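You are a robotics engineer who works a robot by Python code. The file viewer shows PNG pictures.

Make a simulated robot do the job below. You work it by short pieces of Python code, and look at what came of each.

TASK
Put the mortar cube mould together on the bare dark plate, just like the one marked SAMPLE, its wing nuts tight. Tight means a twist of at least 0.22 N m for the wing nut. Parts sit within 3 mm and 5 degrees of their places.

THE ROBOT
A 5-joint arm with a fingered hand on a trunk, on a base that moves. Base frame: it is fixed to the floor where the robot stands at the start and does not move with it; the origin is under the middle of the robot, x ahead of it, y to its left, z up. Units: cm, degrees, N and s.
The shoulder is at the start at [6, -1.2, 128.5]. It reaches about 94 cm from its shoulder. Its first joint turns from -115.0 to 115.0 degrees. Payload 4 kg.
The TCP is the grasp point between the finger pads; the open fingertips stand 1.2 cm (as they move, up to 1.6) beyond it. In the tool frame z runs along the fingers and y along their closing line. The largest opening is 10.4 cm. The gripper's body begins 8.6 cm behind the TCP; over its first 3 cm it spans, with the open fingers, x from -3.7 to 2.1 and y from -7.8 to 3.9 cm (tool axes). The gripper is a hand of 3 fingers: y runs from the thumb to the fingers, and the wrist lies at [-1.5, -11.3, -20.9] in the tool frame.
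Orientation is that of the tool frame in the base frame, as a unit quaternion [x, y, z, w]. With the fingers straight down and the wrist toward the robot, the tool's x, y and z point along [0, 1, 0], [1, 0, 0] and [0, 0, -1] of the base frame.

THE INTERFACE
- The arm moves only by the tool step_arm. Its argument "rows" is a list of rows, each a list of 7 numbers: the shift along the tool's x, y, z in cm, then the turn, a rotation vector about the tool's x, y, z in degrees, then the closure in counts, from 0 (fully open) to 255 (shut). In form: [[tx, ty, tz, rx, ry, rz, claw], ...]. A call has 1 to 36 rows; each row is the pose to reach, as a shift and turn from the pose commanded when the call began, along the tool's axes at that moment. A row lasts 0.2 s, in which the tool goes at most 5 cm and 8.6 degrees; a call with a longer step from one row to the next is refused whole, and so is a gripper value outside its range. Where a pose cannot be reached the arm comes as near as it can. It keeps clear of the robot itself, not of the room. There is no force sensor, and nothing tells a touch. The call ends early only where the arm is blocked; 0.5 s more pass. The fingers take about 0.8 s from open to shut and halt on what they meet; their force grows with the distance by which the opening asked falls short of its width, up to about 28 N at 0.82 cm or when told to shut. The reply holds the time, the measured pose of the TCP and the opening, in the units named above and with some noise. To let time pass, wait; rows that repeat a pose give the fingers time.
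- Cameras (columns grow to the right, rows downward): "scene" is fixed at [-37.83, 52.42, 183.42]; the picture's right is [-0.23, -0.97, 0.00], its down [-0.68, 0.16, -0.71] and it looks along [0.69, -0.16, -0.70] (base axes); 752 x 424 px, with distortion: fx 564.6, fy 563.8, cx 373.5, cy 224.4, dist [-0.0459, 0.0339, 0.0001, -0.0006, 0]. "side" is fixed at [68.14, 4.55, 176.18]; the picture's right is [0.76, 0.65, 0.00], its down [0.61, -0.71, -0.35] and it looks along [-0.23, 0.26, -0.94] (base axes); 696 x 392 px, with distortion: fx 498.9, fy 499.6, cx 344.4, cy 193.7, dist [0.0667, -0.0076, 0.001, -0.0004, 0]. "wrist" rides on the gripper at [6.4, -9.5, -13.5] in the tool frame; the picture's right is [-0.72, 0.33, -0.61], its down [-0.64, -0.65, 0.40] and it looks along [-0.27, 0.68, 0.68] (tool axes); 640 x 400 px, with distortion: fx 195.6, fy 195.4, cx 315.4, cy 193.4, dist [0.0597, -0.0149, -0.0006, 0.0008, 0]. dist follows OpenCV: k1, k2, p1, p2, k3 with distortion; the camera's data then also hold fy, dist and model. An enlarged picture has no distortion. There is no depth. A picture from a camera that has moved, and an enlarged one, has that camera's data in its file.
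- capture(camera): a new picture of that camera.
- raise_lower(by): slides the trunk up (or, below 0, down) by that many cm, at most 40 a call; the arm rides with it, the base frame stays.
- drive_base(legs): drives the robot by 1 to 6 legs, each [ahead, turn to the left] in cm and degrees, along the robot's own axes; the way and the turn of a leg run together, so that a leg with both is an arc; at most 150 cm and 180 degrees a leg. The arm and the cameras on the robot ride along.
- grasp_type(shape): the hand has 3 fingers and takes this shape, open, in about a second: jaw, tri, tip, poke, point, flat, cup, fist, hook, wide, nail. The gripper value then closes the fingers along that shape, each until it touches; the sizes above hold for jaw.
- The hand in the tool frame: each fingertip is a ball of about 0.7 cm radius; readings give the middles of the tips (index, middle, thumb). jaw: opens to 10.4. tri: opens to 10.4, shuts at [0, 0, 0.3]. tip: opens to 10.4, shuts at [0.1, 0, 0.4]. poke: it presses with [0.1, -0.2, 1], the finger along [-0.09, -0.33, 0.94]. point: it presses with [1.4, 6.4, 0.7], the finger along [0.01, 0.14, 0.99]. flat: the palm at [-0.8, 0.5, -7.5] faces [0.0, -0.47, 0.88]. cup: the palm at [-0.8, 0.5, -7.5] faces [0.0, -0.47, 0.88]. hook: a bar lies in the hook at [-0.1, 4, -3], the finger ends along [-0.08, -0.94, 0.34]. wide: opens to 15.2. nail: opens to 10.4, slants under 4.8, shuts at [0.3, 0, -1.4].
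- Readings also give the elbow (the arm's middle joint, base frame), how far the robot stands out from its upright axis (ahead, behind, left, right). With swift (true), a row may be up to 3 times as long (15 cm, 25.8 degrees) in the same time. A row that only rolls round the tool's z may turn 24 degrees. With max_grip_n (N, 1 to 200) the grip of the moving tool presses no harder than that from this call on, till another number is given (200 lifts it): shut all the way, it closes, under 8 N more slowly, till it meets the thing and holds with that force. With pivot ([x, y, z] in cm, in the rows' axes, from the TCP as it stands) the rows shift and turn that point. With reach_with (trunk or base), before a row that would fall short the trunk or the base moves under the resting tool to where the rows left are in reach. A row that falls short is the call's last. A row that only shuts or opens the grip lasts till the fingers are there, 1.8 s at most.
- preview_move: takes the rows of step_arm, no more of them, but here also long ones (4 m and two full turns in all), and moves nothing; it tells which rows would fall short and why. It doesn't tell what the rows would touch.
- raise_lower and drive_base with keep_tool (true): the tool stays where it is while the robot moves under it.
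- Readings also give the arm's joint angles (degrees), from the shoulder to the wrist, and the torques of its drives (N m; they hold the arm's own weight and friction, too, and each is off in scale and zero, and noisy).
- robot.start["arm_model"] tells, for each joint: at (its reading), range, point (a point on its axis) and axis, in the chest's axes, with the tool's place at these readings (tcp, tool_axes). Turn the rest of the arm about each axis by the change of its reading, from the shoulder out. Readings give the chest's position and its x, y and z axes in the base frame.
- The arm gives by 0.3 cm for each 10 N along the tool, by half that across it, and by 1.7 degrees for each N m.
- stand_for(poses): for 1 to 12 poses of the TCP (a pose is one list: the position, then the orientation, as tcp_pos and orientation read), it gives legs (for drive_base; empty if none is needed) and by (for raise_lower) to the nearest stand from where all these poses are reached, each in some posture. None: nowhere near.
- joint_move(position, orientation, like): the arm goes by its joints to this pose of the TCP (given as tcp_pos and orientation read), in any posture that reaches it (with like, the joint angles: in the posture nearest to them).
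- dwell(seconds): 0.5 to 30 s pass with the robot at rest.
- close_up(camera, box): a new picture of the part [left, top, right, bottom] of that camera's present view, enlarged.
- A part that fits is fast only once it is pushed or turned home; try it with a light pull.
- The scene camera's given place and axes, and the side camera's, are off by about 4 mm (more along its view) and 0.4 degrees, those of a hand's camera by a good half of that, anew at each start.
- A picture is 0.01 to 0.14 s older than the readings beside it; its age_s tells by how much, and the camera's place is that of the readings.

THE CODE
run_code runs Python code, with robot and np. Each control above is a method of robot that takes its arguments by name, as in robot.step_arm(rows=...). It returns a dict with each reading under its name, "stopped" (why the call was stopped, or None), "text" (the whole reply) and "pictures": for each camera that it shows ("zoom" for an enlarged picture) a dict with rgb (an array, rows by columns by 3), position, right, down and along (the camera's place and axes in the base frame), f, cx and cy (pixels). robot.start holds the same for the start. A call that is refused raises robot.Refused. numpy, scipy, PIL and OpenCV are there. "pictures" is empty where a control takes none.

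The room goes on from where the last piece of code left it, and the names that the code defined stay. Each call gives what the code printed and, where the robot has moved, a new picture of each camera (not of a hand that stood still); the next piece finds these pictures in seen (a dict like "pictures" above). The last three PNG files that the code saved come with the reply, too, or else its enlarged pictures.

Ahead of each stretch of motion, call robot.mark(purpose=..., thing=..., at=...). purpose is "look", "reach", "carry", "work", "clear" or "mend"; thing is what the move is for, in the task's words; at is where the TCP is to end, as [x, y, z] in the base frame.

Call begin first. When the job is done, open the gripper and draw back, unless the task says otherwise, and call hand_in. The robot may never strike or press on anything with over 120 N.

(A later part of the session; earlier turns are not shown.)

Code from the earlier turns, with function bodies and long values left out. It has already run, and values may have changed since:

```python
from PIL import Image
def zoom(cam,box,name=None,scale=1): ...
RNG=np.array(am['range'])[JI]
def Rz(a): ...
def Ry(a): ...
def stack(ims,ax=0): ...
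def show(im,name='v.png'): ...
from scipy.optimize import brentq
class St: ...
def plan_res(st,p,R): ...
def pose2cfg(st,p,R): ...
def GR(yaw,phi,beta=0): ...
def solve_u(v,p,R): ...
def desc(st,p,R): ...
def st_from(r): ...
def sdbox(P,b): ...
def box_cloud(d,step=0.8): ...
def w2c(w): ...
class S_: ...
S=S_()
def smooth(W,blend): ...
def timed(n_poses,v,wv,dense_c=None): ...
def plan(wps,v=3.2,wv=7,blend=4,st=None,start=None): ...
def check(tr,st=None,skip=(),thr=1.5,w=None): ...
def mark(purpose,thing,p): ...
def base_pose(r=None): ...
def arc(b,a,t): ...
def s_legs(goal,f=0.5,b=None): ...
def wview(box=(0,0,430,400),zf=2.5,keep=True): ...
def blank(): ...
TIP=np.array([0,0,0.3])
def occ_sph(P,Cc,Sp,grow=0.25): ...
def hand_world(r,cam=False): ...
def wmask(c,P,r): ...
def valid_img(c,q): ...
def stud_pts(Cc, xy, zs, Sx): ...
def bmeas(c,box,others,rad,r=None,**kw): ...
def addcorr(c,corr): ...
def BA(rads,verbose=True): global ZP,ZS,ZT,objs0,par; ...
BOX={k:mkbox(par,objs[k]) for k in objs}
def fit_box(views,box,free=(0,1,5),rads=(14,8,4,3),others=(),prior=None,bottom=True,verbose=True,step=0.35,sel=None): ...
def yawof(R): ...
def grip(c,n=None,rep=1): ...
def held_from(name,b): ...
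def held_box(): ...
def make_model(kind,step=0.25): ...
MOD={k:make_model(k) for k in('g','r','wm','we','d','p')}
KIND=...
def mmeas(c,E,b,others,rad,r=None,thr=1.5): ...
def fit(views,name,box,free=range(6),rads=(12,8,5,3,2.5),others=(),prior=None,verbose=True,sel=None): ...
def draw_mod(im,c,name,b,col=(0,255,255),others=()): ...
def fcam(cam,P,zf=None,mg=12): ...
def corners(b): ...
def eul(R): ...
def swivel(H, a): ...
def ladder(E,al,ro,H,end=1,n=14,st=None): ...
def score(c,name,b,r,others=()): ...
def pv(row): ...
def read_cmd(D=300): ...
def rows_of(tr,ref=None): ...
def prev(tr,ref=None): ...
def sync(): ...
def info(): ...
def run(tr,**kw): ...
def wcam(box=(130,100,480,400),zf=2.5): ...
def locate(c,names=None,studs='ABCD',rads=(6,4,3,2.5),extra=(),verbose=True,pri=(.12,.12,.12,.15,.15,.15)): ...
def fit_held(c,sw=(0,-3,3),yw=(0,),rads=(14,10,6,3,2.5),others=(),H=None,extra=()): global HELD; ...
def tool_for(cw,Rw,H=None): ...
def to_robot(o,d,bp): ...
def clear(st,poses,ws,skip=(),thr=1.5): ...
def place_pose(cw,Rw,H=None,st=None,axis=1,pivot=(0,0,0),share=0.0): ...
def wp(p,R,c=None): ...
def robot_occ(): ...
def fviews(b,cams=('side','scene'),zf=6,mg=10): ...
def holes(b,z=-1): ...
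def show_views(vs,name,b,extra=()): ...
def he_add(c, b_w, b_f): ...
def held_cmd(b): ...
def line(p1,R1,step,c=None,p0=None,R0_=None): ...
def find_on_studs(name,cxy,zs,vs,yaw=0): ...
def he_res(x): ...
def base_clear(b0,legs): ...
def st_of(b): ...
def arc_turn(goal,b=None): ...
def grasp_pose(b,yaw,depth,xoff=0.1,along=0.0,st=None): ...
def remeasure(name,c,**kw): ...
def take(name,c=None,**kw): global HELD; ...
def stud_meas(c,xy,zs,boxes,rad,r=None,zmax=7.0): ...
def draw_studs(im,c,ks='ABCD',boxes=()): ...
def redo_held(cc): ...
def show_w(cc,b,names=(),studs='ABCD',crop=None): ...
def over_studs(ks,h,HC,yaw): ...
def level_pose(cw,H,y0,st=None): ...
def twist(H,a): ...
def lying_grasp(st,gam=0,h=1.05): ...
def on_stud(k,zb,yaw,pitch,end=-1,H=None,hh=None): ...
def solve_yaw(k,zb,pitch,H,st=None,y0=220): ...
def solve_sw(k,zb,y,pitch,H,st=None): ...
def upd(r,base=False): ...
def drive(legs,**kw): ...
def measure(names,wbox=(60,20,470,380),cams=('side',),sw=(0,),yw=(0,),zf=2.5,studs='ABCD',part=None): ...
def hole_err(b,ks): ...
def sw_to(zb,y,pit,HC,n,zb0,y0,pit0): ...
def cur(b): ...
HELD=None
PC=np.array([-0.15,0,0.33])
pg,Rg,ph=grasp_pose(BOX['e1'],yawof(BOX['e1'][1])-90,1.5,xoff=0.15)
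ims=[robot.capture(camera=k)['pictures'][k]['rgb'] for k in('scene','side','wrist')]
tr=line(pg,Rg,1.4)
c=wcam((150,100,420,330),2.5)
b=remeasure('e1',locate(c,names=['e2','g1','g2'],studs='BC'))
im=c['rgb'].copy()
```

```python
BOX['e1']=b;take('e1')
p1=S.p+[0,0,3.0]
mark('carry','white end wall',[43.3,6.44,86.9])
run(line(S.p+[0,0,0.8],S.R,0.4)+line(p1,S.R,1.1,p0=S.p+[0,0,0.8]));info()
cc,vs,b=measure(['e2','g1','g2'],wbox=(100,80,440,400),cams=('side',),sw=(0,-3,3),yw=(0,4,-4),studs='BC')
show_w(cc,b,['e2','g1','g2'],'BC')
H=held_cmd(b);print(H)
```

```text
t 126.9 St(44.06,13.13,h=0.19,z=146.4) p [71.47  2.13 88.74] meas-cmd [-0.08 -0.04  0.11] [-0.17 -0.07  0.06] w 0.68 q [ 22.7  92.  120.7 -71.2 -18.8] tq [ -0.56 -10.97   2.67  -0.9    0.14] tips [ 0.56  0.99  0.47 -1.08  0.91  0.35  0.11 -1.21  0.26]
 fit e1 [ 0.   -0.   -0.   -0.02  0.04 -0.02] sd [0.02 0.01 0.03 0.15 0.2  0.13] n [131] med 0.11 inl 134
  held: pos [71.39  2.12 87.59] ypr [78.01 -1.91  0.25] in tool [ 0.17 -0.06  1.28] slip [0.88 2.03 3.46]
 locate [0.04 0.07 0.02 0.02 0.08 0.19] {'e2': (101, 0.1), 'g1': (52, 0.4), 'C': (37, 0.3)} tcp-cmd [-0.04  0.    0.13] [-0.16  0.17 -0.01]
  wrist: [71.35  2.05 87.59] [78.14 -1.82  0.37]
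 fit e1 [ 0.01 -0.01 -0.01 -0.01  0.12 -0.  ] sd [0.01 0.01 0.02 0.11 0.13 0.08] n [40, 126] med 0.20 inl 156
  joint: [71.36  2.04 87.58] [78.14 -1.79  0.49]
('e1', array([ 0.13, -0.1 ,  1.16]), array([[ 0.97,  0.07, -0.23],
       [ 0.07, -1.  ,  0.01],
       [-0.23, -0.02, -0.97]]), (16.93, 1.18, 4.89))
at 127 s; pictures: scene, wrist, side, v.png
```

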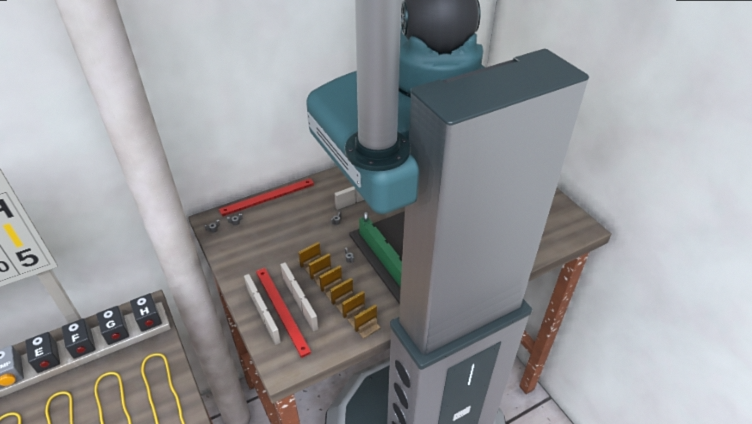

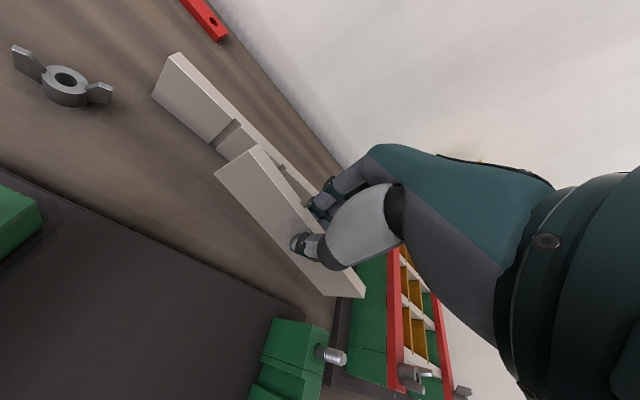

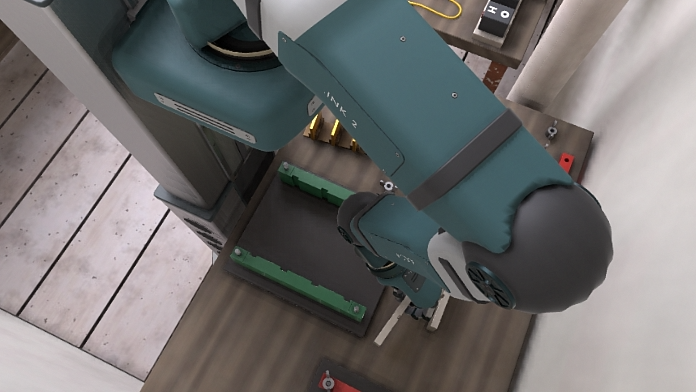

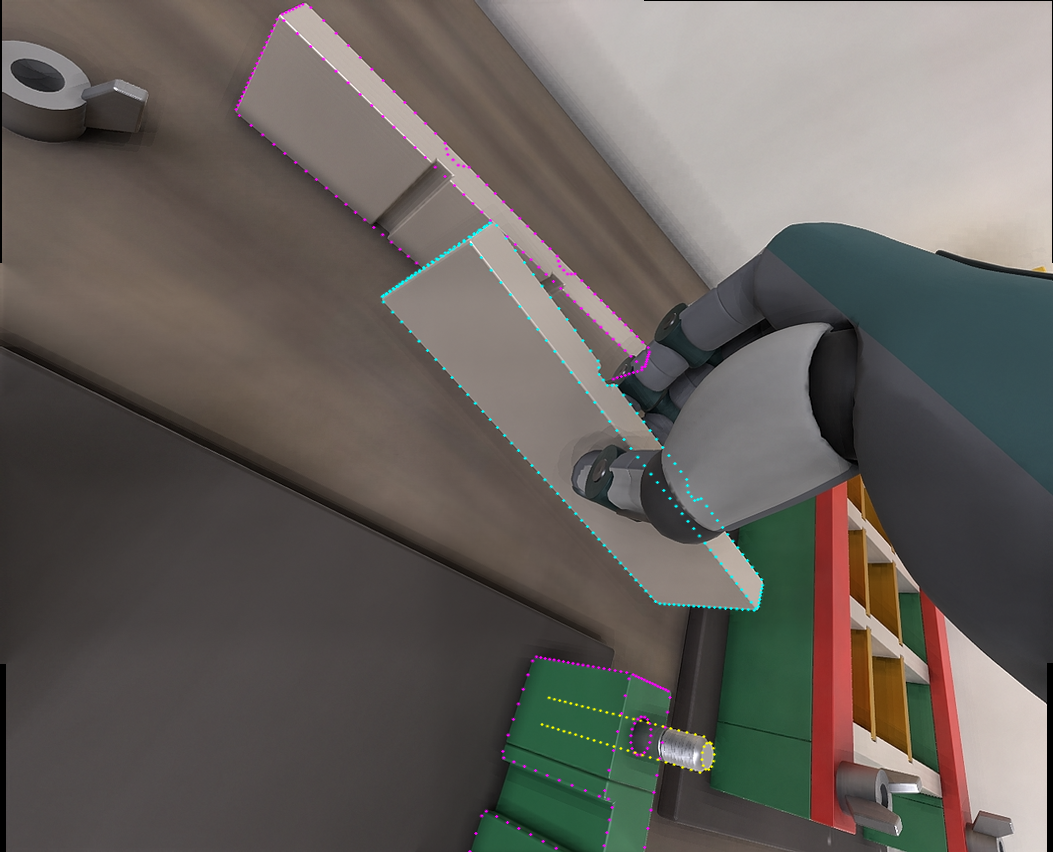

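```python
print(MOD[KIND['g1']][1]);
def slot(k):
    # centre and yaw of slot k (0 near .. 3 far) from the two greens
    xs=[-9.3,-3.1,3.1,9.3];L=BOX['g2'][0]+[xs[k],0,0];R_=BOX['g1'][0]+[xs[k],0,0]
    return (L+R_)/2,yawof(np.array([[L[0]-R_[0],0],[L[1]-R_[1],0]]))
for k in range(4): print(slot(k))
cw,yw_=slot(0)
for pit in(-3,0,3):
    p,R=tool_for(cw+[0,0,5.0],Rz(yw_)@Ry(pit),H);u1=solve_u(13.13,p,R);st=St(u1,13.13,0.19,146.4);print(pit,u1,desc(st,p,R))
print(base_pose())
```

```text
(25.95, 2.19, 4.89)
(array([43.29,  6.44, 85.72]), np.float64(90.25215649956007))
(array([49.49,  6.44, 85.72]), np.float64(90.2521564995601))
(array([55.69,  6.44, 85.72]), np.float64(90.2521564995601))
(array([61.89,  6.44, 85.72]), np.float64(90.25215649956012))
-3 -2.33424695694265 al 39 ro -17 q [  9.  81. 105. -44. -17.] wrist [ 31.7   7.9 112.6] wrad 34.4 err 0.00
0 13.028504664707668 al 39 ro -21 q [ 13.  86. 125. -70. -21.] wrist [ 31.7   9.  112.5] wrad 19.1 err 0.00
3 21.271794845332295 al 40 ro -26 q [ 16.  95. 131. -86. -26.] wrist [ 31.7  10.2 112.3] wrad 10.8 err 0.00
[38.13 13.02  0.1 ]
at 127 s; pictures: none, as the robot has not moved
```

```python
cw,yw_=slot(0)
p,R=tool_for(cw+[0,0,8.6],Rz(yw_)@Ry(2.0),H);u1=solve_u(13.1,p,R);du=S.st.J[0]-u1;print(u1,du)
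pa=p+[du,0.03,0]
tr=plan([wp(S.p+[0,0,5.6],S.R),wp(pa,R)],v=2.6,blend=3);ok=check(tr)
print(base_clear(base_pose(),[[-du,0]]))
if ok:
    run(tr);drive([[-du,0]]);info()
    cc,vs,b=measure(['g1','g2'],wbox=(60,60,440,400),cams=('side','scene'),sw=(0,-3,3),yw=(0,3,-3))
    show_w(cc,b,['g1','g2']);H=held_cmd(b)
```

```text
19.098699630467024 24.959771789464753
7 rows q [ 15.  84. 121. -82. -24.] [ 23.  91. 136. -71. -19.] OK {}
(array([13.17, 12.98,  0.1 ]), np.float64(1.4992566571944224), np.float64(1.6601958409924293))
base [13.38 12.92  0.4 ]
 sync: meas-cmd [-0.17 -0.03  0.1 ] [-0.04 -0.11 -0.09] planres -0.02
St(19.25,13.02,h=0.34,z=146.4) planres -0.01
t 130.8 St(19.25,13.02,h=0.34,z=146.4) p [43.39  6.69 95.56] meas-cmd [-0.17 -0.03  0.1 ] [-0.04 -0.11 -0.09] w 0.65 q [ 14.8  86.7 136.  -82.7 -24.2] tq [-0.36 -9.89  4.01 -1.12  0.15] tips [ 0.56  0.99  0.47 -1.08  0.91  0.35  0.11 -1.21  0.26]
 fit e1 [-0.    0.    0.   -0.01  0.   -0.01] sd [0.02 0.01 0.03 0.17 0.17 0.13] n [119] med 0.10 inl 121
  held: pos [43.29  6.72 94.39] ypr [91.53  1.45 -0.33] in tool [ 0.19 -0.07  1.27] slip [-0.12  0.31 -1.11]
 locate [ 0.04  0.07  0.23  0.13 -0.06  0.06] {'g1': (106, 0.4), 'g2': (182, 0.5), 'A': (44, 0.4), 'B': (32, 0.5), 'D': (35, 0.4)} tcp-cmd [ 0.05 -0.02  0.  ] [-0.1  -0.05 -0.06]
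  wrist: [43.4   6.51 94.29] [91.44  1.58 -0.27]
 fit e1 [ 0.02 -0.07 -0.02  0.07  0.24  0.09] sd [0.   0.01 0.01 0.07 0.08 0.04] n [120, 26, 105] med 0.15 inl 246
  joint: [43.43  6.44 94.26] [91.54  1.51 -0.04]
at 131 s; pictures: scene, wrist, side, v.png
```

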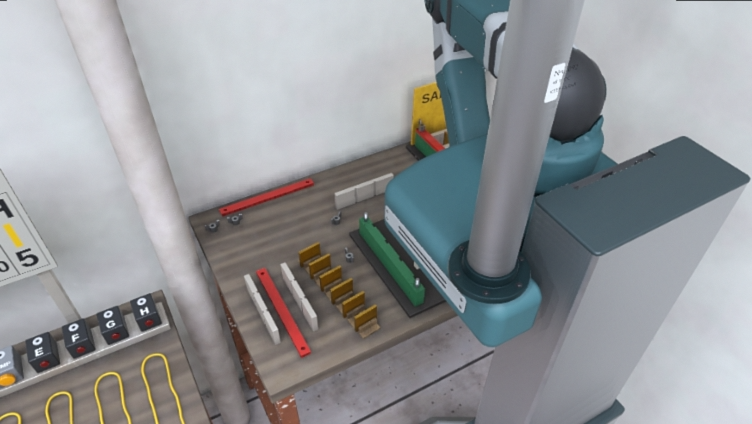

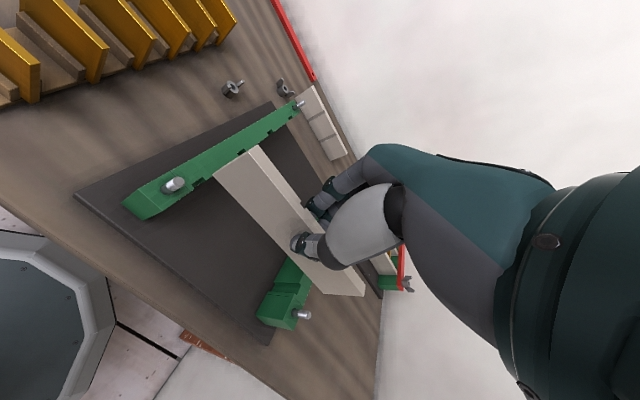

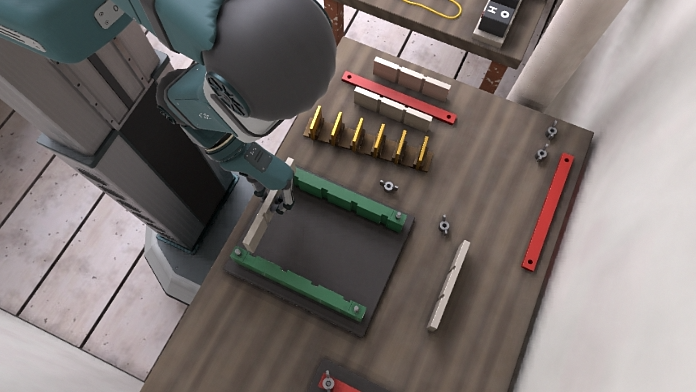

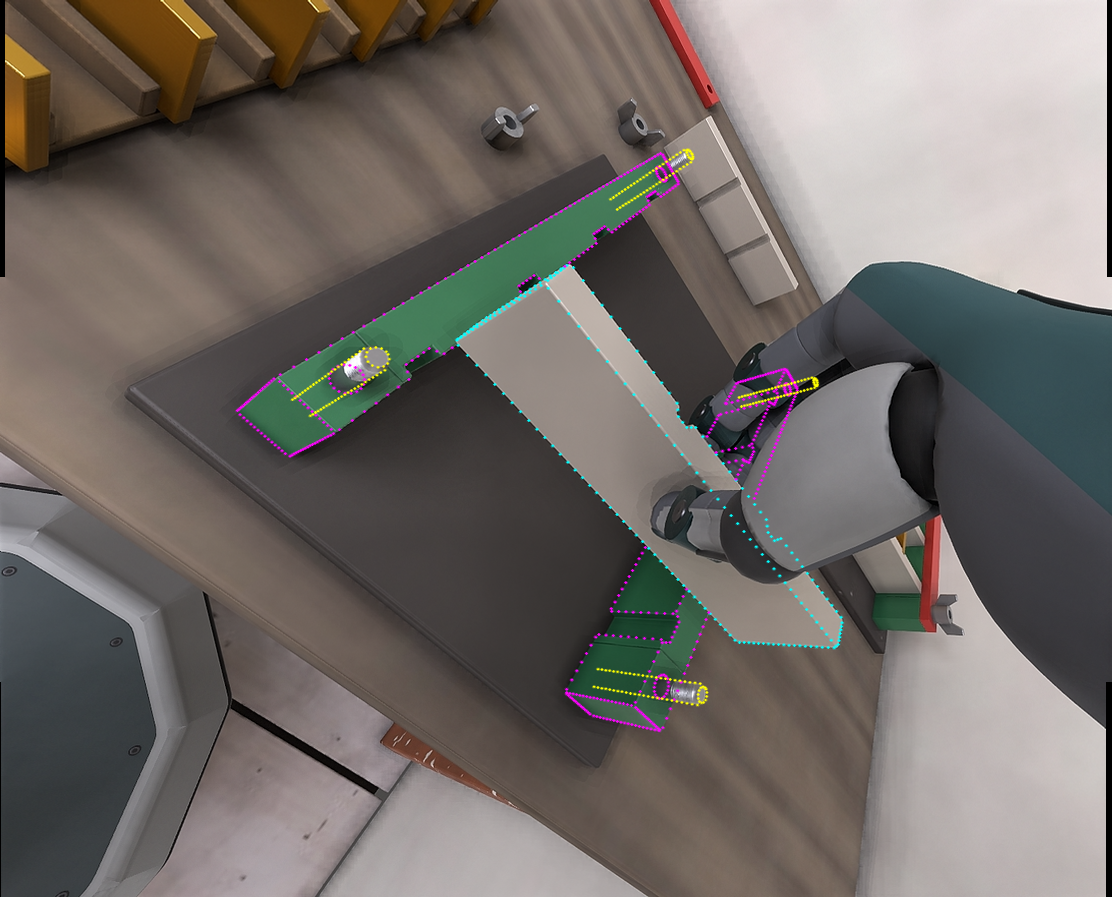

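```python
for g in('g1','g2'):
    v_=fviews(BOX[g],cams=('side','scene') if g=='g2' else('side',))
    bb=fit(v_,g,BOX[g],free=(0,1,5),rads=(5,3,2.5),others=[b]+[BOX[k] for k in BOX if k not in(g,'plate')]);print(g,bb[0],eul(bb[1]))
    show_views(v_,g,bb);Image.open('v.png').save(g+'.png')
    globals()['bb_'+g]=bb
cw,yw_=slot(0)
p,R,a=place_pose(cw+[0,0,5.4],Rz(yw_),H);print(p,a,desc(S.st,p,R))
blank()
```

```text
fit g1 [ 0.03 -0.03  0.07] sd [0.01 0.   0.02] n [191] med 0.17 inl 177
g1 [52.66 -2.76 85.72] [-179.89    0.      0.  ]
 fit g2 [0.   0.04 0.3 ] sd [0.01 0.   0.02] n [133, 271] med 0.16 inl 376
g2 [52.55 15.64 85.72] [ 0.33 -0.08 -0.12]
[43.26  6.67 92.42] 0.6522678811752582 al 40 ro -23 q [ 15.  92. 131. -82. -23.] wrist [ 31.6   9.8 113. ] wrad 12.7 err 0.00
at 131 s; pictures: g1.png, g2.png
```

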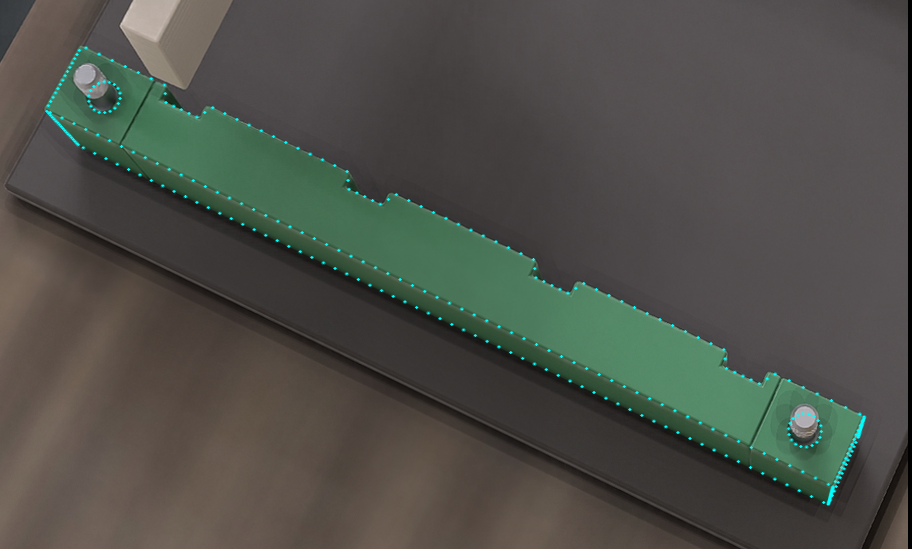

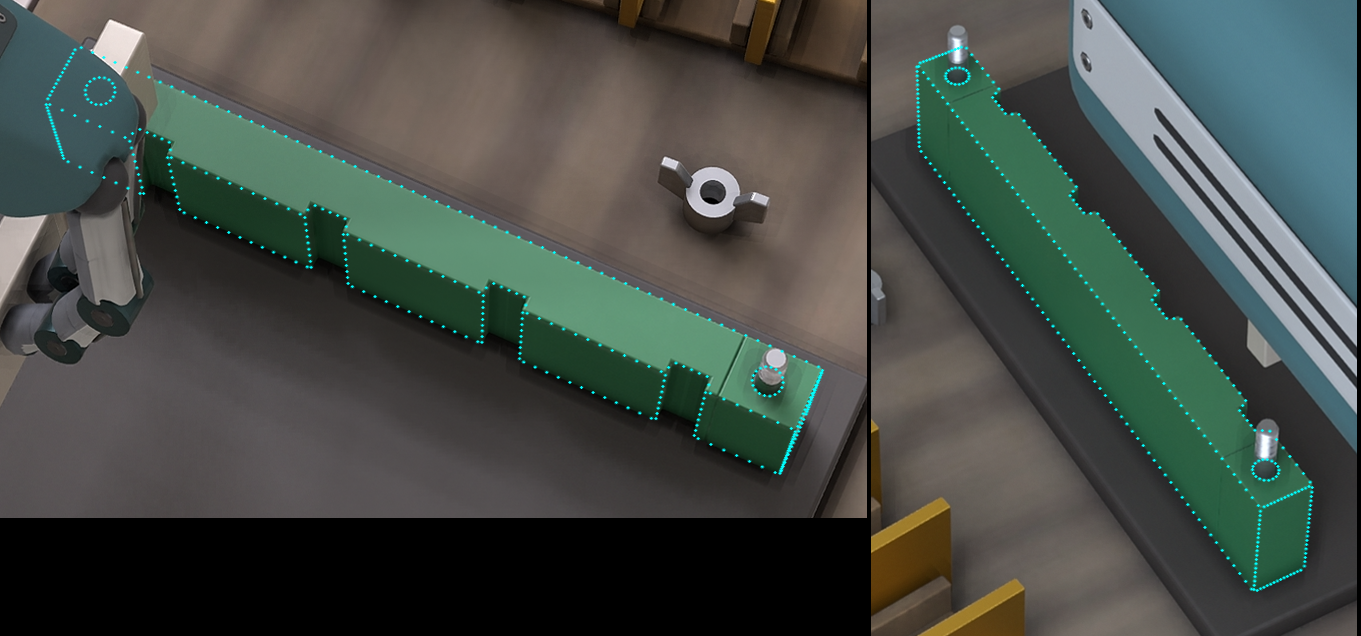

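```python
BOX['g1']=bb_g1;BOX['g2']=bb_g2
XS=[-9.3,-3.1,3.1,9.3]
def grv(k):
    out=[]
    for g,s in(('g2',-1),('g1',1)):
        y=(yawof(BOX[g][1])+90)%180-90;out.append(BOX[g][0]+Rz(y)@np.array([XS[k],s*(1.095-0.45),0]))
    return out   # groove bottoms, left and right
def slot(k):
    L,R_=grv(k);return (L+R_)/2,np.degrees(np.arctan2(*(L-R_)[[1,0]]))
def enderr(b,k):
    L,R_=grv(k);s=np.sign(b[1][1,0]);o=[]
    for e,G,sg in((s,L,1),(-s,R_,-1)):
        q=b[0]+b[1]@np.array([e*b[2][0]/2,0,-b[2][2]/2]);o.append('du %.2f gap %.2f h %.2f'%(q[0]-G[0],sg*(G[1]-q[1]),q[2]-88.17))
    print('  left:',o[0],'| right:',o[1],'| ypr',eul(b[1]))
cw,yw_=slot(0);print(cw,yw_,grv(0))
p,R,a=place_pose(cw+[0,0,5.4],Rz(yw_),H);print(a)
tr=line(p,R,1.3);check(tr,thr=0.6)
run(tr);info()
cc,vs,b=measure(['g1','g2'],wbox=(100,80,440,400),cams=('side',));enderr(b,0)
show_w(cc,b,['g1','g2']);H=held_cmd(b)
Image.open('v.png').save('w.png');show_views(vs,'e1',b,extra=('g1','g2'))
```

```text
[43.3   6.41 85.72] 90.36088063645657 [array([43.25, 14.94, 85.72]), array([43.36, -2.13, 85.72])]
0.7671986642502097
3 rows q [ 15.  88. 131. -83. -24.] [ 15.  92. 134. -82. -23.] OK {'held-g2': (0.44, 2)}
t 131.8 St(19.30,13.01,h=0.28,z=146.4) p [43.28  6.64 92.42] meas-cmd [-0.01  0.05  0.01] [0.18 0.19 0.13] w 0.65 q [ 14.9  91.5 130.7 -81.8 -23.1] tq [  0.05 -10.22   4.36  -1.     0.05] tips [ 0.56  0.99  0.47 -1.11  0.96  0.37 -0.06 -1.23  0.29]
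 fit e1 [ 0.01 -0.04 -0.01  0.1   0.04  0.07] sd [0.03 0.01 0.03 0.24 0.22 0.18] n [117] med 0.11 inl 113
  held: pos [43.15  6.65 91.32] ypr [91.8   0.35  0.38] in tool [ 0.11 -0.05  1.3 ] slip [ 0.    0.33 -1.44]
 locate [-0.06  0.09  0.2  -0.01 -0.15  0.15] {'g1': (93, 0.4), 'g2': (179, 0.3), 'A': (35, 0.3), 'B': (32, 0.5), 'D': (34, 0.6)} tcp-cmd [-0.    0.1   0.03] [-0.12  0.15  0.14]
  wrist: [43.25  6.5  91.16] [91.84  0.6   0.38]
 fit e1 [-0.   -0.01 -0.    0.03  0.04 -0.03] sd [0.   0.01 0.01 0.07 0.08 0.04] n [125, 123] med 0.17 inl 237
  joint: [43.24  6.49 91.16] [91.82  0.57  0.41]
  left: du -0.29 gap 0.02 h 0.46 | right: du 0.14 gap 0.14 h 0.63 | ypr [91.82  0.57  0.41]
at 132 s; pictures: scene, wrist, side, w.png, v.png
```

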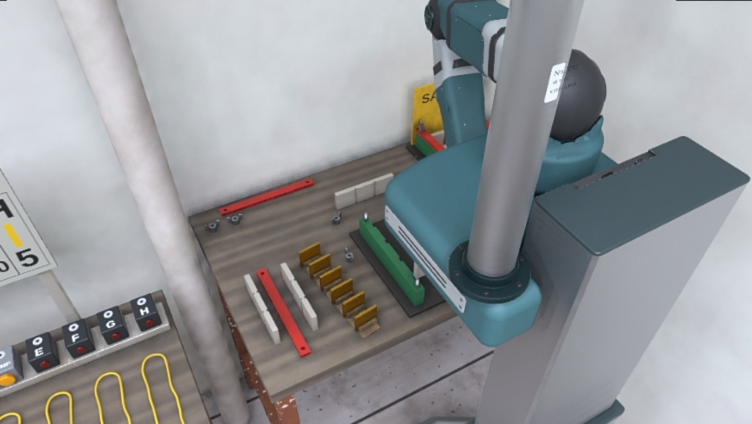

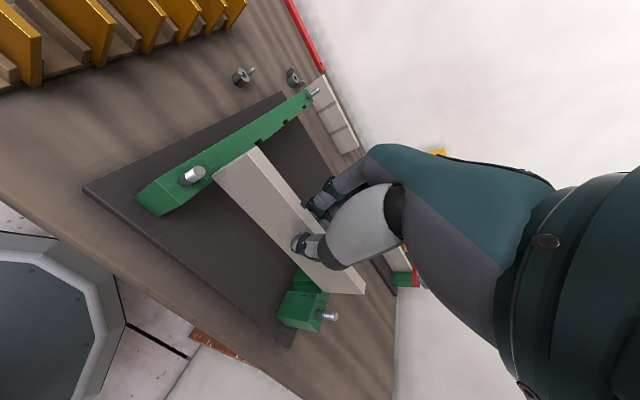

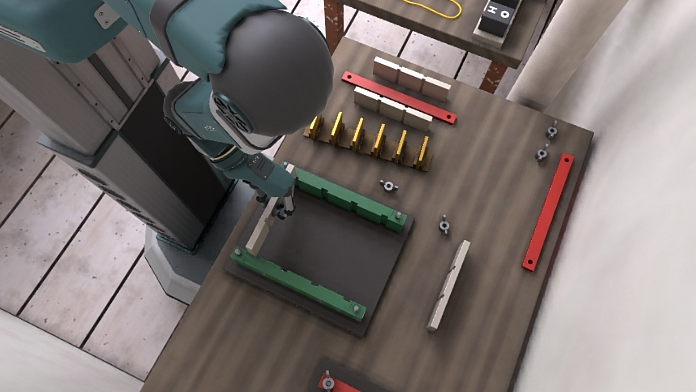

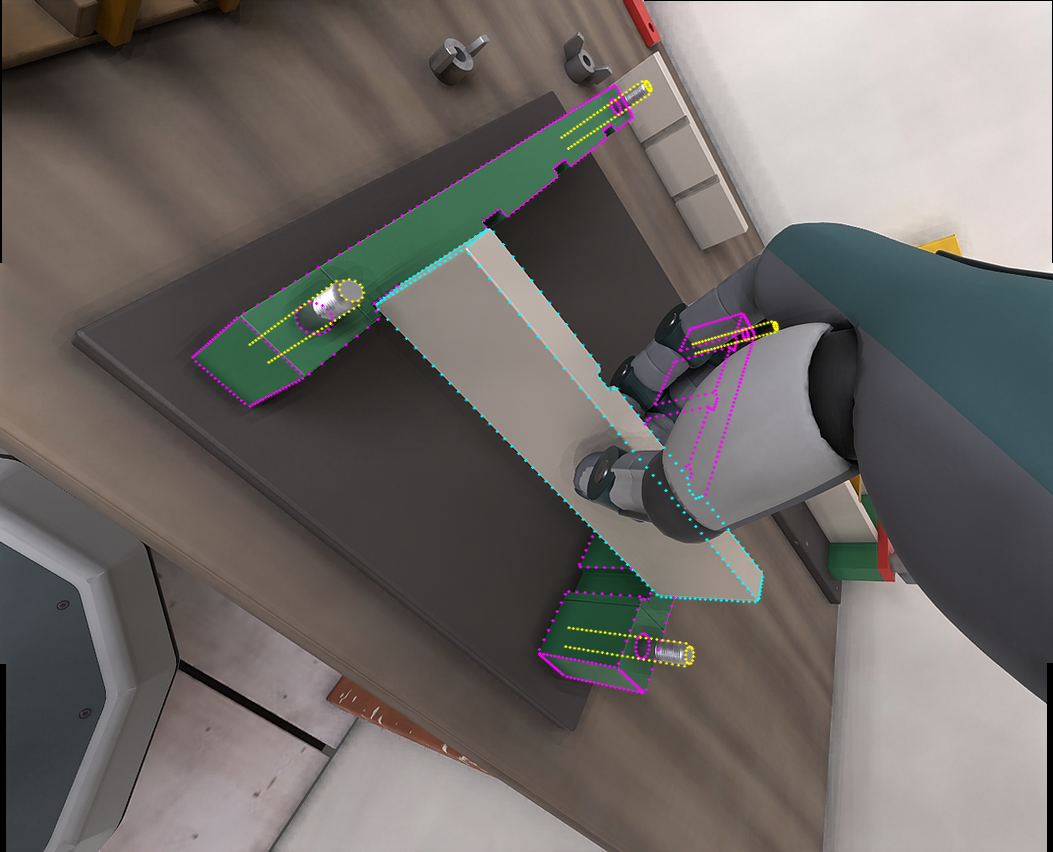

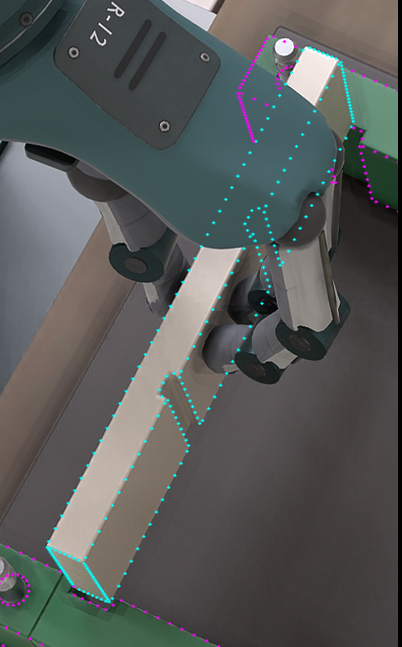

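```python
p,R,a=place_pose(cw+[0,0,5.15],Rz(yw_),H);print(a)
run(line(p,R,0.3));info()
cc,vs,b=measure(['g1','g2'],wbox=(100,80,440,400),cams=('side',));enderr(b,0)
H=held_cmd(b);show_views(vs,'e1',b,extra=('g1','g2'))
```

```text
-0.22029466514030796
t 132.7 St(19.31,13.01,h=0.28,z=146.4) p [43.33  6.54 92.13] meas-cmd [0.   0.08 0.02] [0.03 0.19 0.3 ] w 0.71 q [ 15.4  91.9 130.1 -81.8 -21.9] tq [-0.2  -9.99  3.88 -1.01  0.07] tips [ 0.58  0.83  0.37 -1.11  0.96  0.37 -0.02 -1.2   0.15]
 fit e1 [ 0.01 -0.   -0.01 -0.05  0.05 -0.03] sd [0.03 0.01 0.03 0.2  0.21 0.15] n [116] med 0.12 inl 117
  held: pos [43.22  6.53 91.06] ypr [89.45  0.09  0.39] in tool [ 0.12 -0.08  1.23] slip [ 0.66 -0.46  0.87]
 locate [-0.02  0.05  0.19  0.02 -0.18  0.2 ] {'g1': (102, 0.4), 'g2': (175, 0.3), 'A': (37, 0.4), 'B': (36, 0.4), 'D': (32, 1.0)} tcp-cmd [0.06 0.03 0.06] [-0.24  0.16  0.25]
  wrist: [43.33  6.38 90.98] [89.53  0.29  0.32]
 fit e1 [ 0.02 -0.1  -0.03 -0.02  0.23 -0.01] sd [0.   0.01 0.01 0.07 0.09 0.04] n [140, 101] med 0.16 inl 238
  joint: [43.35  6.29 90.95] [89.52  0.31  0.55]
  left: du 0.15 gap 0.21 h 0.29 | right: du -0.10 gap -0.06 h 0.38 | ypr [89.52  0.31  0.55]
at 133 s; pictures: scene, wrist, side, v.png
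```

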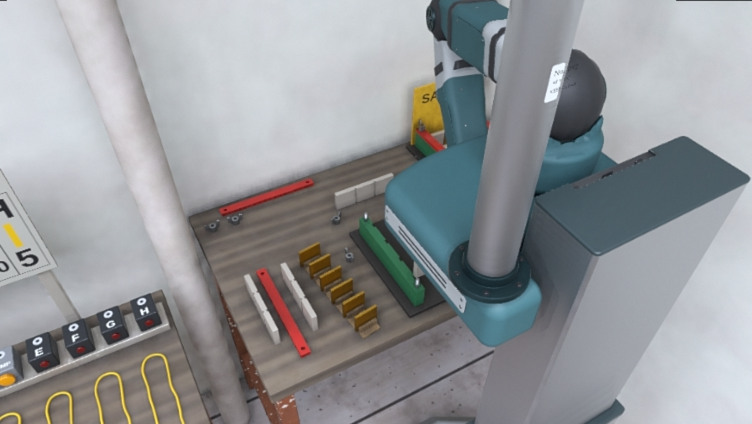

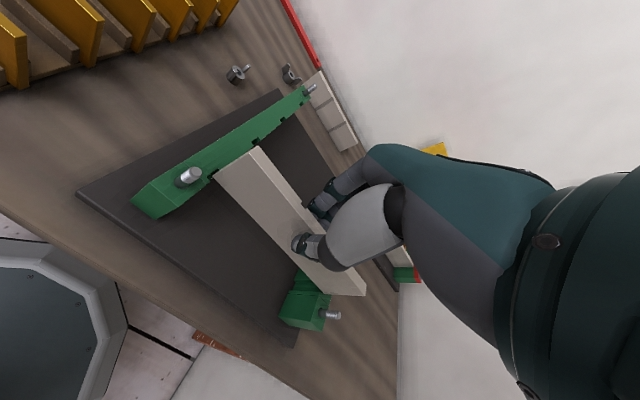

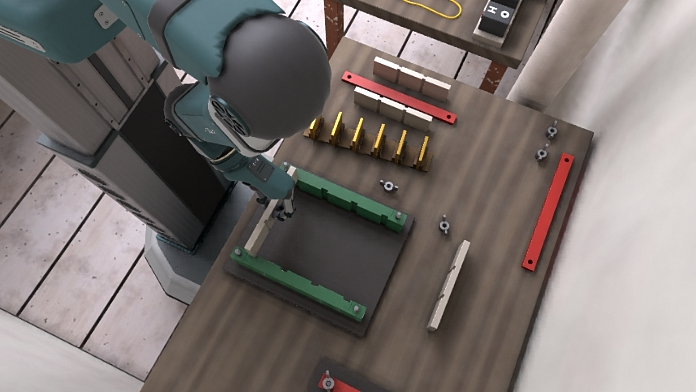

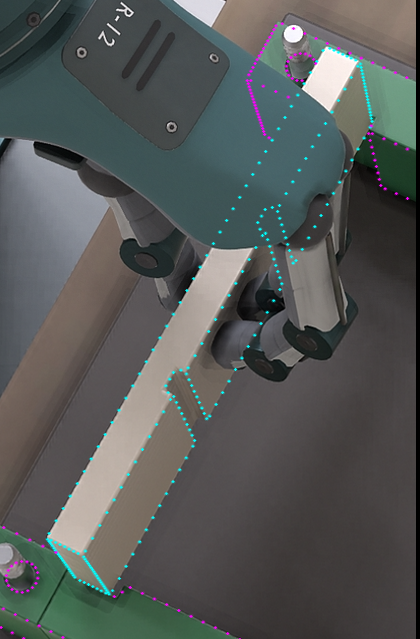

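```python
H2=(H[0],H[1],H[2],H[3])
p,R,a=place_pose(cw+[0,-0.03,5.1],Rz(yw_-0.2),H);print(a)
tr=line(p,R,0.3)+line(p+[0,0,-0.55],R,0.2,p0=p,R0_=R)
run(tr);info()
cc,vs,b=measure(['g1','g2'],wbox=(100,80,440,400),cams=('side',));enderr(b,0)
show_views(vs,'e1',b,extra=('g1','g2'))
```

```text
0.8048794114975125
t 134.0 St(19.31,13.01,h=0.28,z=146.4) p [43.27  6.64 91.45] meas-cmd [-0.02  0.06  0.05] [ 0.08 -0.14  0.1 ] w 0.68 q [ 15.2  93.8 128.7 -83.2 -22.3] tq [ -0.45 -10.1    4.4   -0.91   0.11] tips [ 0.58  0.83  0.37 -1.27  0.89  0.42 -0.02 -1.2   0.15]
 fit e1 [ 0.   -0.   -0.   -0.05  0.03 -0.02] sd [0.02 0.01 0.03 0.18 0.19 0.14] n [110] med 0.09 inl 116
  held: pos [43.23  6.72 90.2 ] ypr [90.42  0.2   0.43] in tool [ 0.15 -0.12  1.23] slip [ 0.73  0.49 -0.7 ]
 locate [ 0.11  0.14  0.08 -0.02 -0.12  0.16] {'g1': (93, 0.4), 'g2': (183, 0.3), 'A': (39, 0.4), 'B': (37, 0.3), 'D': (39, 0.9)} tcp-cmd [0.06 0.02 0.01] [-0.22 -0.14  0.08]
  wrist: [43.25  6.49 90.24] [90.48  0.39  0.38]
 fit e1 [ 0.04 -0.11 -0.04  0.01  0.3   0.01] sd [0.   0.01 0.01 0.07 0.09 0.05] n [129, 106] med 0.15 inl 234
  joint: [43.28  6.39 90.19] [90.49  0.39  0.68]
  left: du -0.07 gap 0.11 h -0.48 | right: du -0.03 gap 0.04 h -0.36 | ypr [90.49  0.39  0.68]
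at 134 s; pictures: scene, wrist, side, v.png
```

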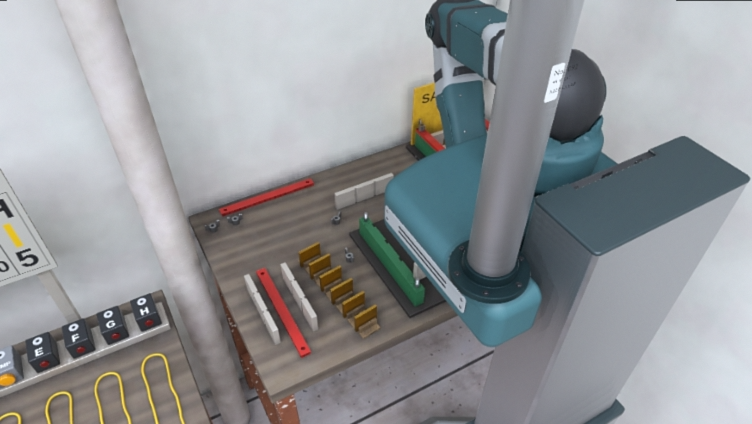

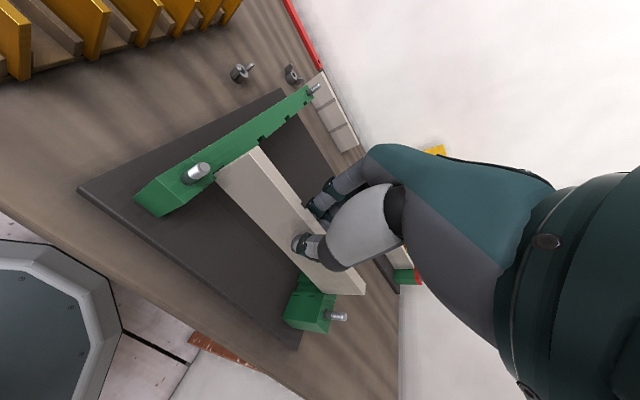

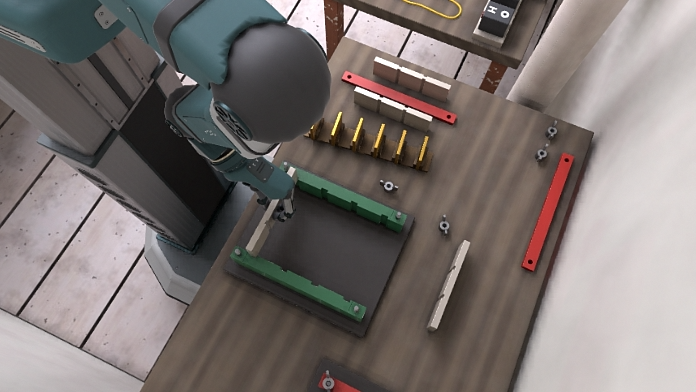

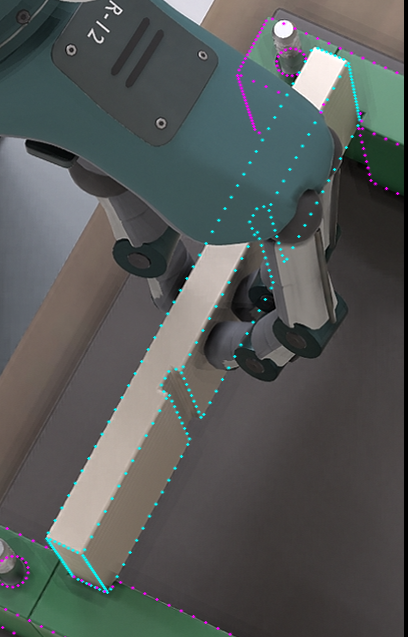

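```python
H=held_cmd(b)
pd=S.p+[0.02,0.02,85.72-b[0][2]-0.03]
tr=line(pd,S.R,0.9);check(tr,thr=1.0,skip=('plate',))
run(tr);info()
cc,vs,b=measure(['g1','g2'],wbox=(100,80,440,400),cams=('side',));enderr(b,0)
show_views(vs,'e1',b,extra=('g1','g2'))
```

```text
6 rows q [ 15.  95. 120. -83. -22.] [ 15. 100. 127. -81. -22.] OK {'held-g2': (-0.47, 5), 'held-g1': (-0.31, 0)}
t 135.7 St(19.24,13.04,h=0.27,z=146.4) p [43.29  6.66 86.95] meas-cmd [-0.01  0.09  0.76] [-0.13 -0.29 -0.06] w 0.78 q [ 15.3  99.5 121.6 -81.9 -22.3] tq [-0.36 -5.41  1.44  1.83  0.  ] tips [ 0.75  0.94  0.31 -1.    0.91  0.35 -0.12 -1.2   0.19]
 fit e1 [-0.05  0.    0.07  0.61 -0.24  0.63] sd [0.06 0.02 0.08 0.47 0.64 0.54] n [28] med 0.42 inl 29
  held: pos [43.25  6.68 87.01] ypr [90.68  2.7  -6.26] in tool [0.27 0.03 0.84] slip [-6.39 -2.61  1.08]
 locate [-0.03  0.11  0.22 -0.24 -0.08  0.01] {'g1': (75, 0.2), 'g2': (167, 0.4), 'A': (12, 2.6), 'B': (31, 0.5), 'D': (35, 0.8)} tcp-cmd [ 0.06 -0.15  0.79] [-0.16 -0.42  0.12]
  wrist: [43.36  6.58 86.9 ] [91.27  2.37 -6.88]
 fit e1 [ 0.01 -0.01 -0.04 -0.39  0.21 -0.29] sd [0.01 0.01 0.02 0.19 0.3  0.12] n [24, 28] med 0.40 inl 47
  joint: [43.37  6.57 86.86] [90.99  2.75 -6.66]
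  left: du 0.26 gap 0.04 h -4.14 | right: du 0.45 gap 0.13 h -3.33 | ypr [90.99  2.75 -6.66]
at 136 s; pictures: scene, wrist, side, v.png
```

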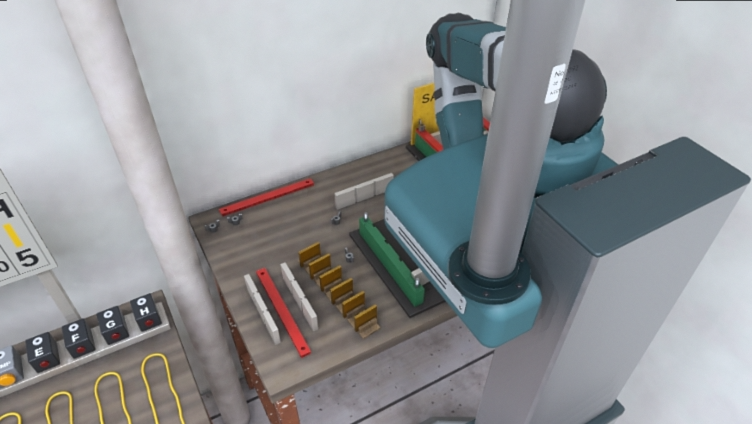

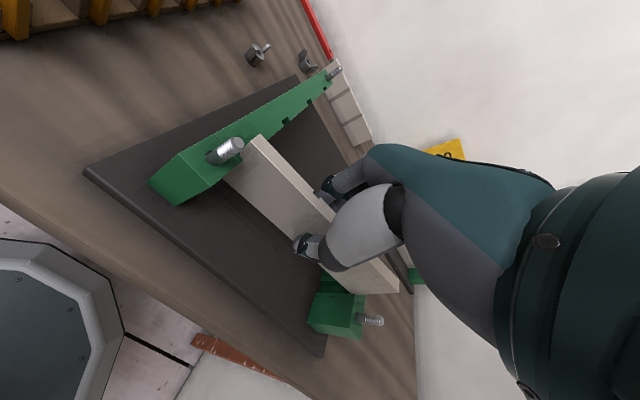

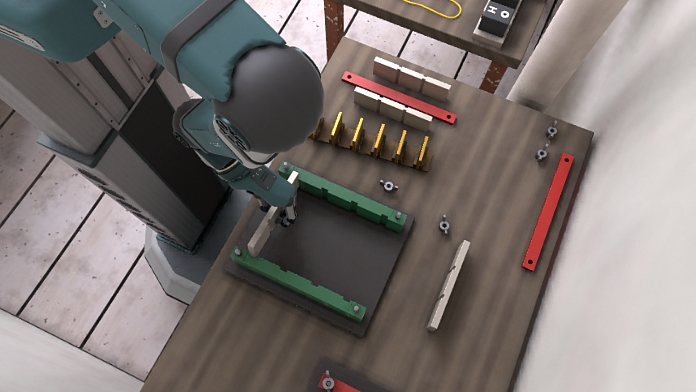

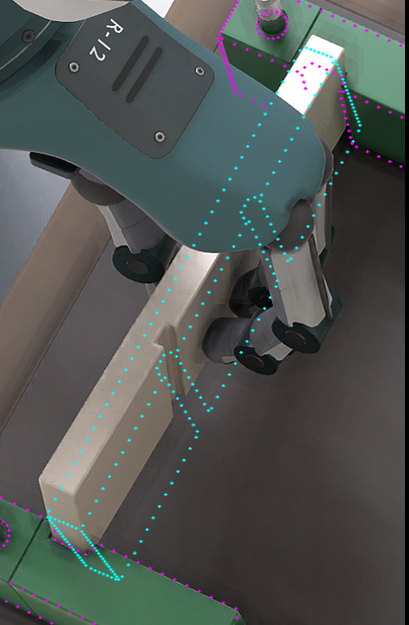

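```python
c=wcam((100,80,440,400),2.5);cc=locate(c,names=['g1','g2'],studs='BD',rads=(8,6,4,3,2.5))
vs=fviews((np.array([43.3,6.4,88.5]),Rz(90),(19,3,9)),cams=('side',))
best=(-1,None)
for z in(87.5,88.3,89,89.7):
    for pit in(0,3,6,9,12):
        try: bb=fit(vs+[(cc,cc['r'])],'e1',(np.array([43.3,6.45,z]),Rz(90.4)@Ry(pit)),rads=(14,10,6,4,2.5),others=[BOX['g1'],BOX['g2']],verbose=False)
        except Exception as e: continue
        if fit.inl>best[0]: best=(fit.inl,bb)
b=best[1];print(best[0],b[0],eul(b[1]));enderr(b,0)
show_w(cc,b,['g1','g2']);Image.open('v.png').save('w.png');show_views(vs,'e1',b,extra=('g1','g2'))
Image.fromarray(zoom('side',[225,225,290,275])['rgb']).save('z.png')
```

```text
locate [ 0.01  0.14  0.22 -0.3   0.01  0.01] {'g1': (79, 0.2), 'g2': (200, 0.2), 'B': (31, 0.5), 'D': (39, 0.7)} tcp-cmd [ 0.05 -0.16  0.8 ] [-0.08 -0.38  0.18]
231 [43.29  6.57 88.67] [90.28  9.84 -0.09]
  left: du 0.01 gap 0.45 h -3.35 | right: du -0.02 gap -0.05 h -0.46 | ypr [90.28  9.84 -0.09]
at 136 s; pictures: w.png, v.png, z.png
```

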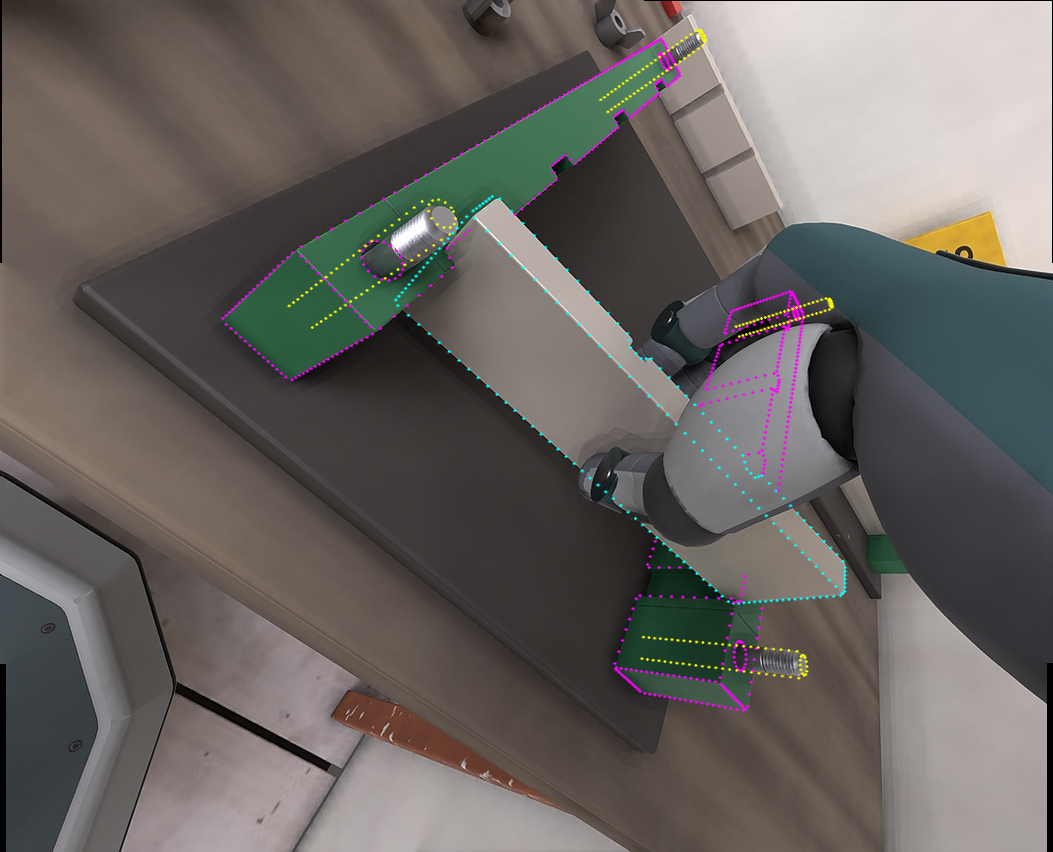

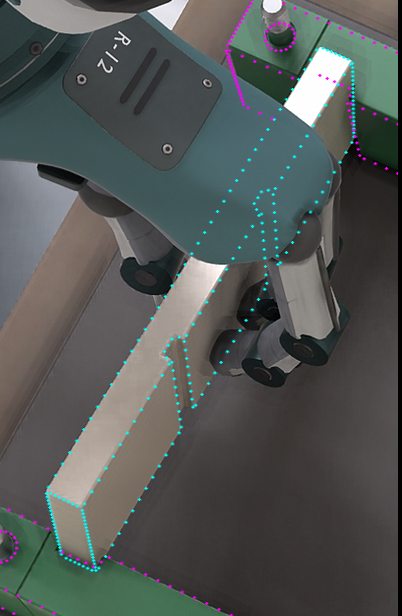

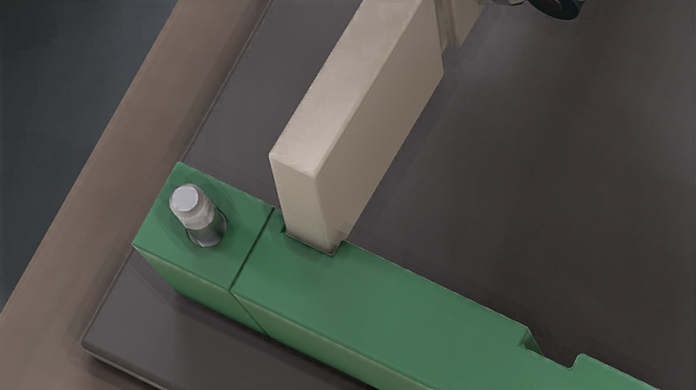

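```python
BOX['e1']=(b[0],b[1],HELD[3]);HELD=None
IDX=np.array([0.6,0.7,0.4]);MID=np.array([-1.1,0.7,0.4]);THB=np.array([0,-0.8,0.3])
def press_pose(tip,yaw,T=IDX,st=None):
    f=lambda ph:(lambda R:(np.array(tip)-R@T,R))(GR(yaw,ph))
    ph=brentq(lambda ph:plan_res(st or S.st,*f(ph)),-70,70);return(*f(ph),ph)
def top_at(b,v):
    t=b[0]+b[1][:,2]*b[2][2]/2;return t+b[1][:,0]*(v-t[1])/b[1][1,0]
tp=top_at(b,1.2);print(tp,top_at(b,-0.5))
pp,Rp,ph=press_pose(tp+[0,0,0.7+0.6],-3);print(ph,desc(S.st,pp,Rp),pp+Rp@MID,pp+Rp@THB)
c_open=w2c(2.4)
tr=[(S.p+[0,0,0.7],S.R,c_open)]*2+plan([(S.p+[0,-0.6,5.2],*pose2cfg(S.st,S.p,S.R),c_open),wp(pp+[0,1.5,0.7],Rp,c_open),wp(pp,Rp,255)],v=2.0,blend=1.5,start=[*(S.p+[0,0,0.7]),*pose2cfg(S.st,S.p,S.R),c_open])
check(tr,thr=0.8)
for t in tr: print(t[0],round(t[2]))
```

```text
[43.31  1.2  92.09] [43.32 -0.5  92.38]
19.26222798212623 al 41 ro -30 q [ 27.  89. 132. -82. -30.] wrist [ 31.5   6.9 114.2] wrad 13.8 err 0.00 [43.23 -0.4  93.95] [41.79  0.75 93.68]
10 rows q [ 15.  88. 122. -83. -30.] [ 27.  99. 133. -82. -22.] OK {'e1': (0.55, 0, 22)}
[43.29  6.66 87.65] 196
[43.29  6.66 87.65] 196
[43.29  6.6  88.08] 196
[43.29  6.43 89.37] 196
[43.29  6.17 91.09] 196
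[43.16  5.34 92.58] 196
[42.9   3.94 93.57] 196
[42.65  2.44 94.38] 203
[42.59  1.2  94.15] 240
[42.59  0.8  93.96] 255
at 136 s; pictures: none, as the robot has not moved
```

```python
mark('mend','white end wall',pp+[0,-0.2,-3.0])
run(tr+[tr[-1]]);info()
p2,R2,_=press_pose(tp+[0,-0.2,0.7-2.4],-3.3)
run(line(p2,R2,0.45));info()
def fit_wall(name,k,zs=(85.72,86.5,87.5,88.3),pits=(0,3,6,9,-3),y0=90.3,wbox=(100,80,440,400),cams=('side',),studs='ABCD'):
    c=wcam(wbox,2.5);old=BOX.pop(name,None);cc=locate(c,names=['g1','g2'],studs=studs,rads=(8,6,4,3,2.5));cw,_=slot(k)
    vs=fviews((cw+[0,0,2],Rz(90),(19,3,9)),cams=cams);best=(-1,None)
    for z in zs:
        for pit in pits:
            try: bb=fit(vs+[(cc,cc['r'])],name,(np.array([cw[0],cw[1],z]),Rz(y0)@Ry(pit)),rads=(14,10,6,4,2.5),others=[BOX[j] for j in BOX if j!='plate'],verbose=False)
            except Exception as e: continue
            if fit.inl>best[0]: best=(fit.inl,bb)
    b=best[1];print(best[0],b[0]);enderr(b,k)
    if old is not None: BOX[name]=old
    return cc,vs,b
cc,vs,b=fit_wall('e1',0);show_views(vs,'e1',b,extra=('g1','g2'))
```

```text
t 138.4 St(19.25,13.04,h=0.27,z=146.4) p [42.59  0.8  93.96] meas-cmd [-0.19  0.1  -0.04] [ 0.13  0.11 -0.09] w 0.0 q [ 26.9  88.6 132.2 -81.6 -30. ] tq [-0.35 -9.82  3.44 -0.7   0.1 ] tips [ 0.63  0.47  0.44 -1.09  0.76  0.42 -0.02 -0.89  0.25]
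t 140.2 St(19.26,13.04,h=0.27,z=146.4) p [42.59  0.61 90.96] meas-cmd [-0.14 -0.05 -0.01] [ 0.08 -0.02 -0.17] w 0.0 q [ 27.4  93.2 126.7 -80.9 -30.3] tq [-0.39 -9.92  3.87 -0.65  0.13] tips [ 0.62  0.1   0.26 -0.82  0.29  0.32 -0.24 -0.19  0.22]
 locate [-0.13 -0.    0.08  0.16 -0.1   0.37] {'g1': (223, 0.3), 'g2': (57, 0.7), 'A': (24, 0.5), 'C': (42, 0.8), 'D': (13, 0.6)} tcp-cmd [-0.04  0.01 -0.  ] [-0.36  0.29 -0.07]
245 [43.26  6.32 85.76]
  left: du -0.02 gap 0.17 h -4.89 | right: du -0.05 gap -0.02 h -4.82 | ypr [90.24  0.24 -0.18]
at 140 s; pictures: scene, wrist, side, v.png
```

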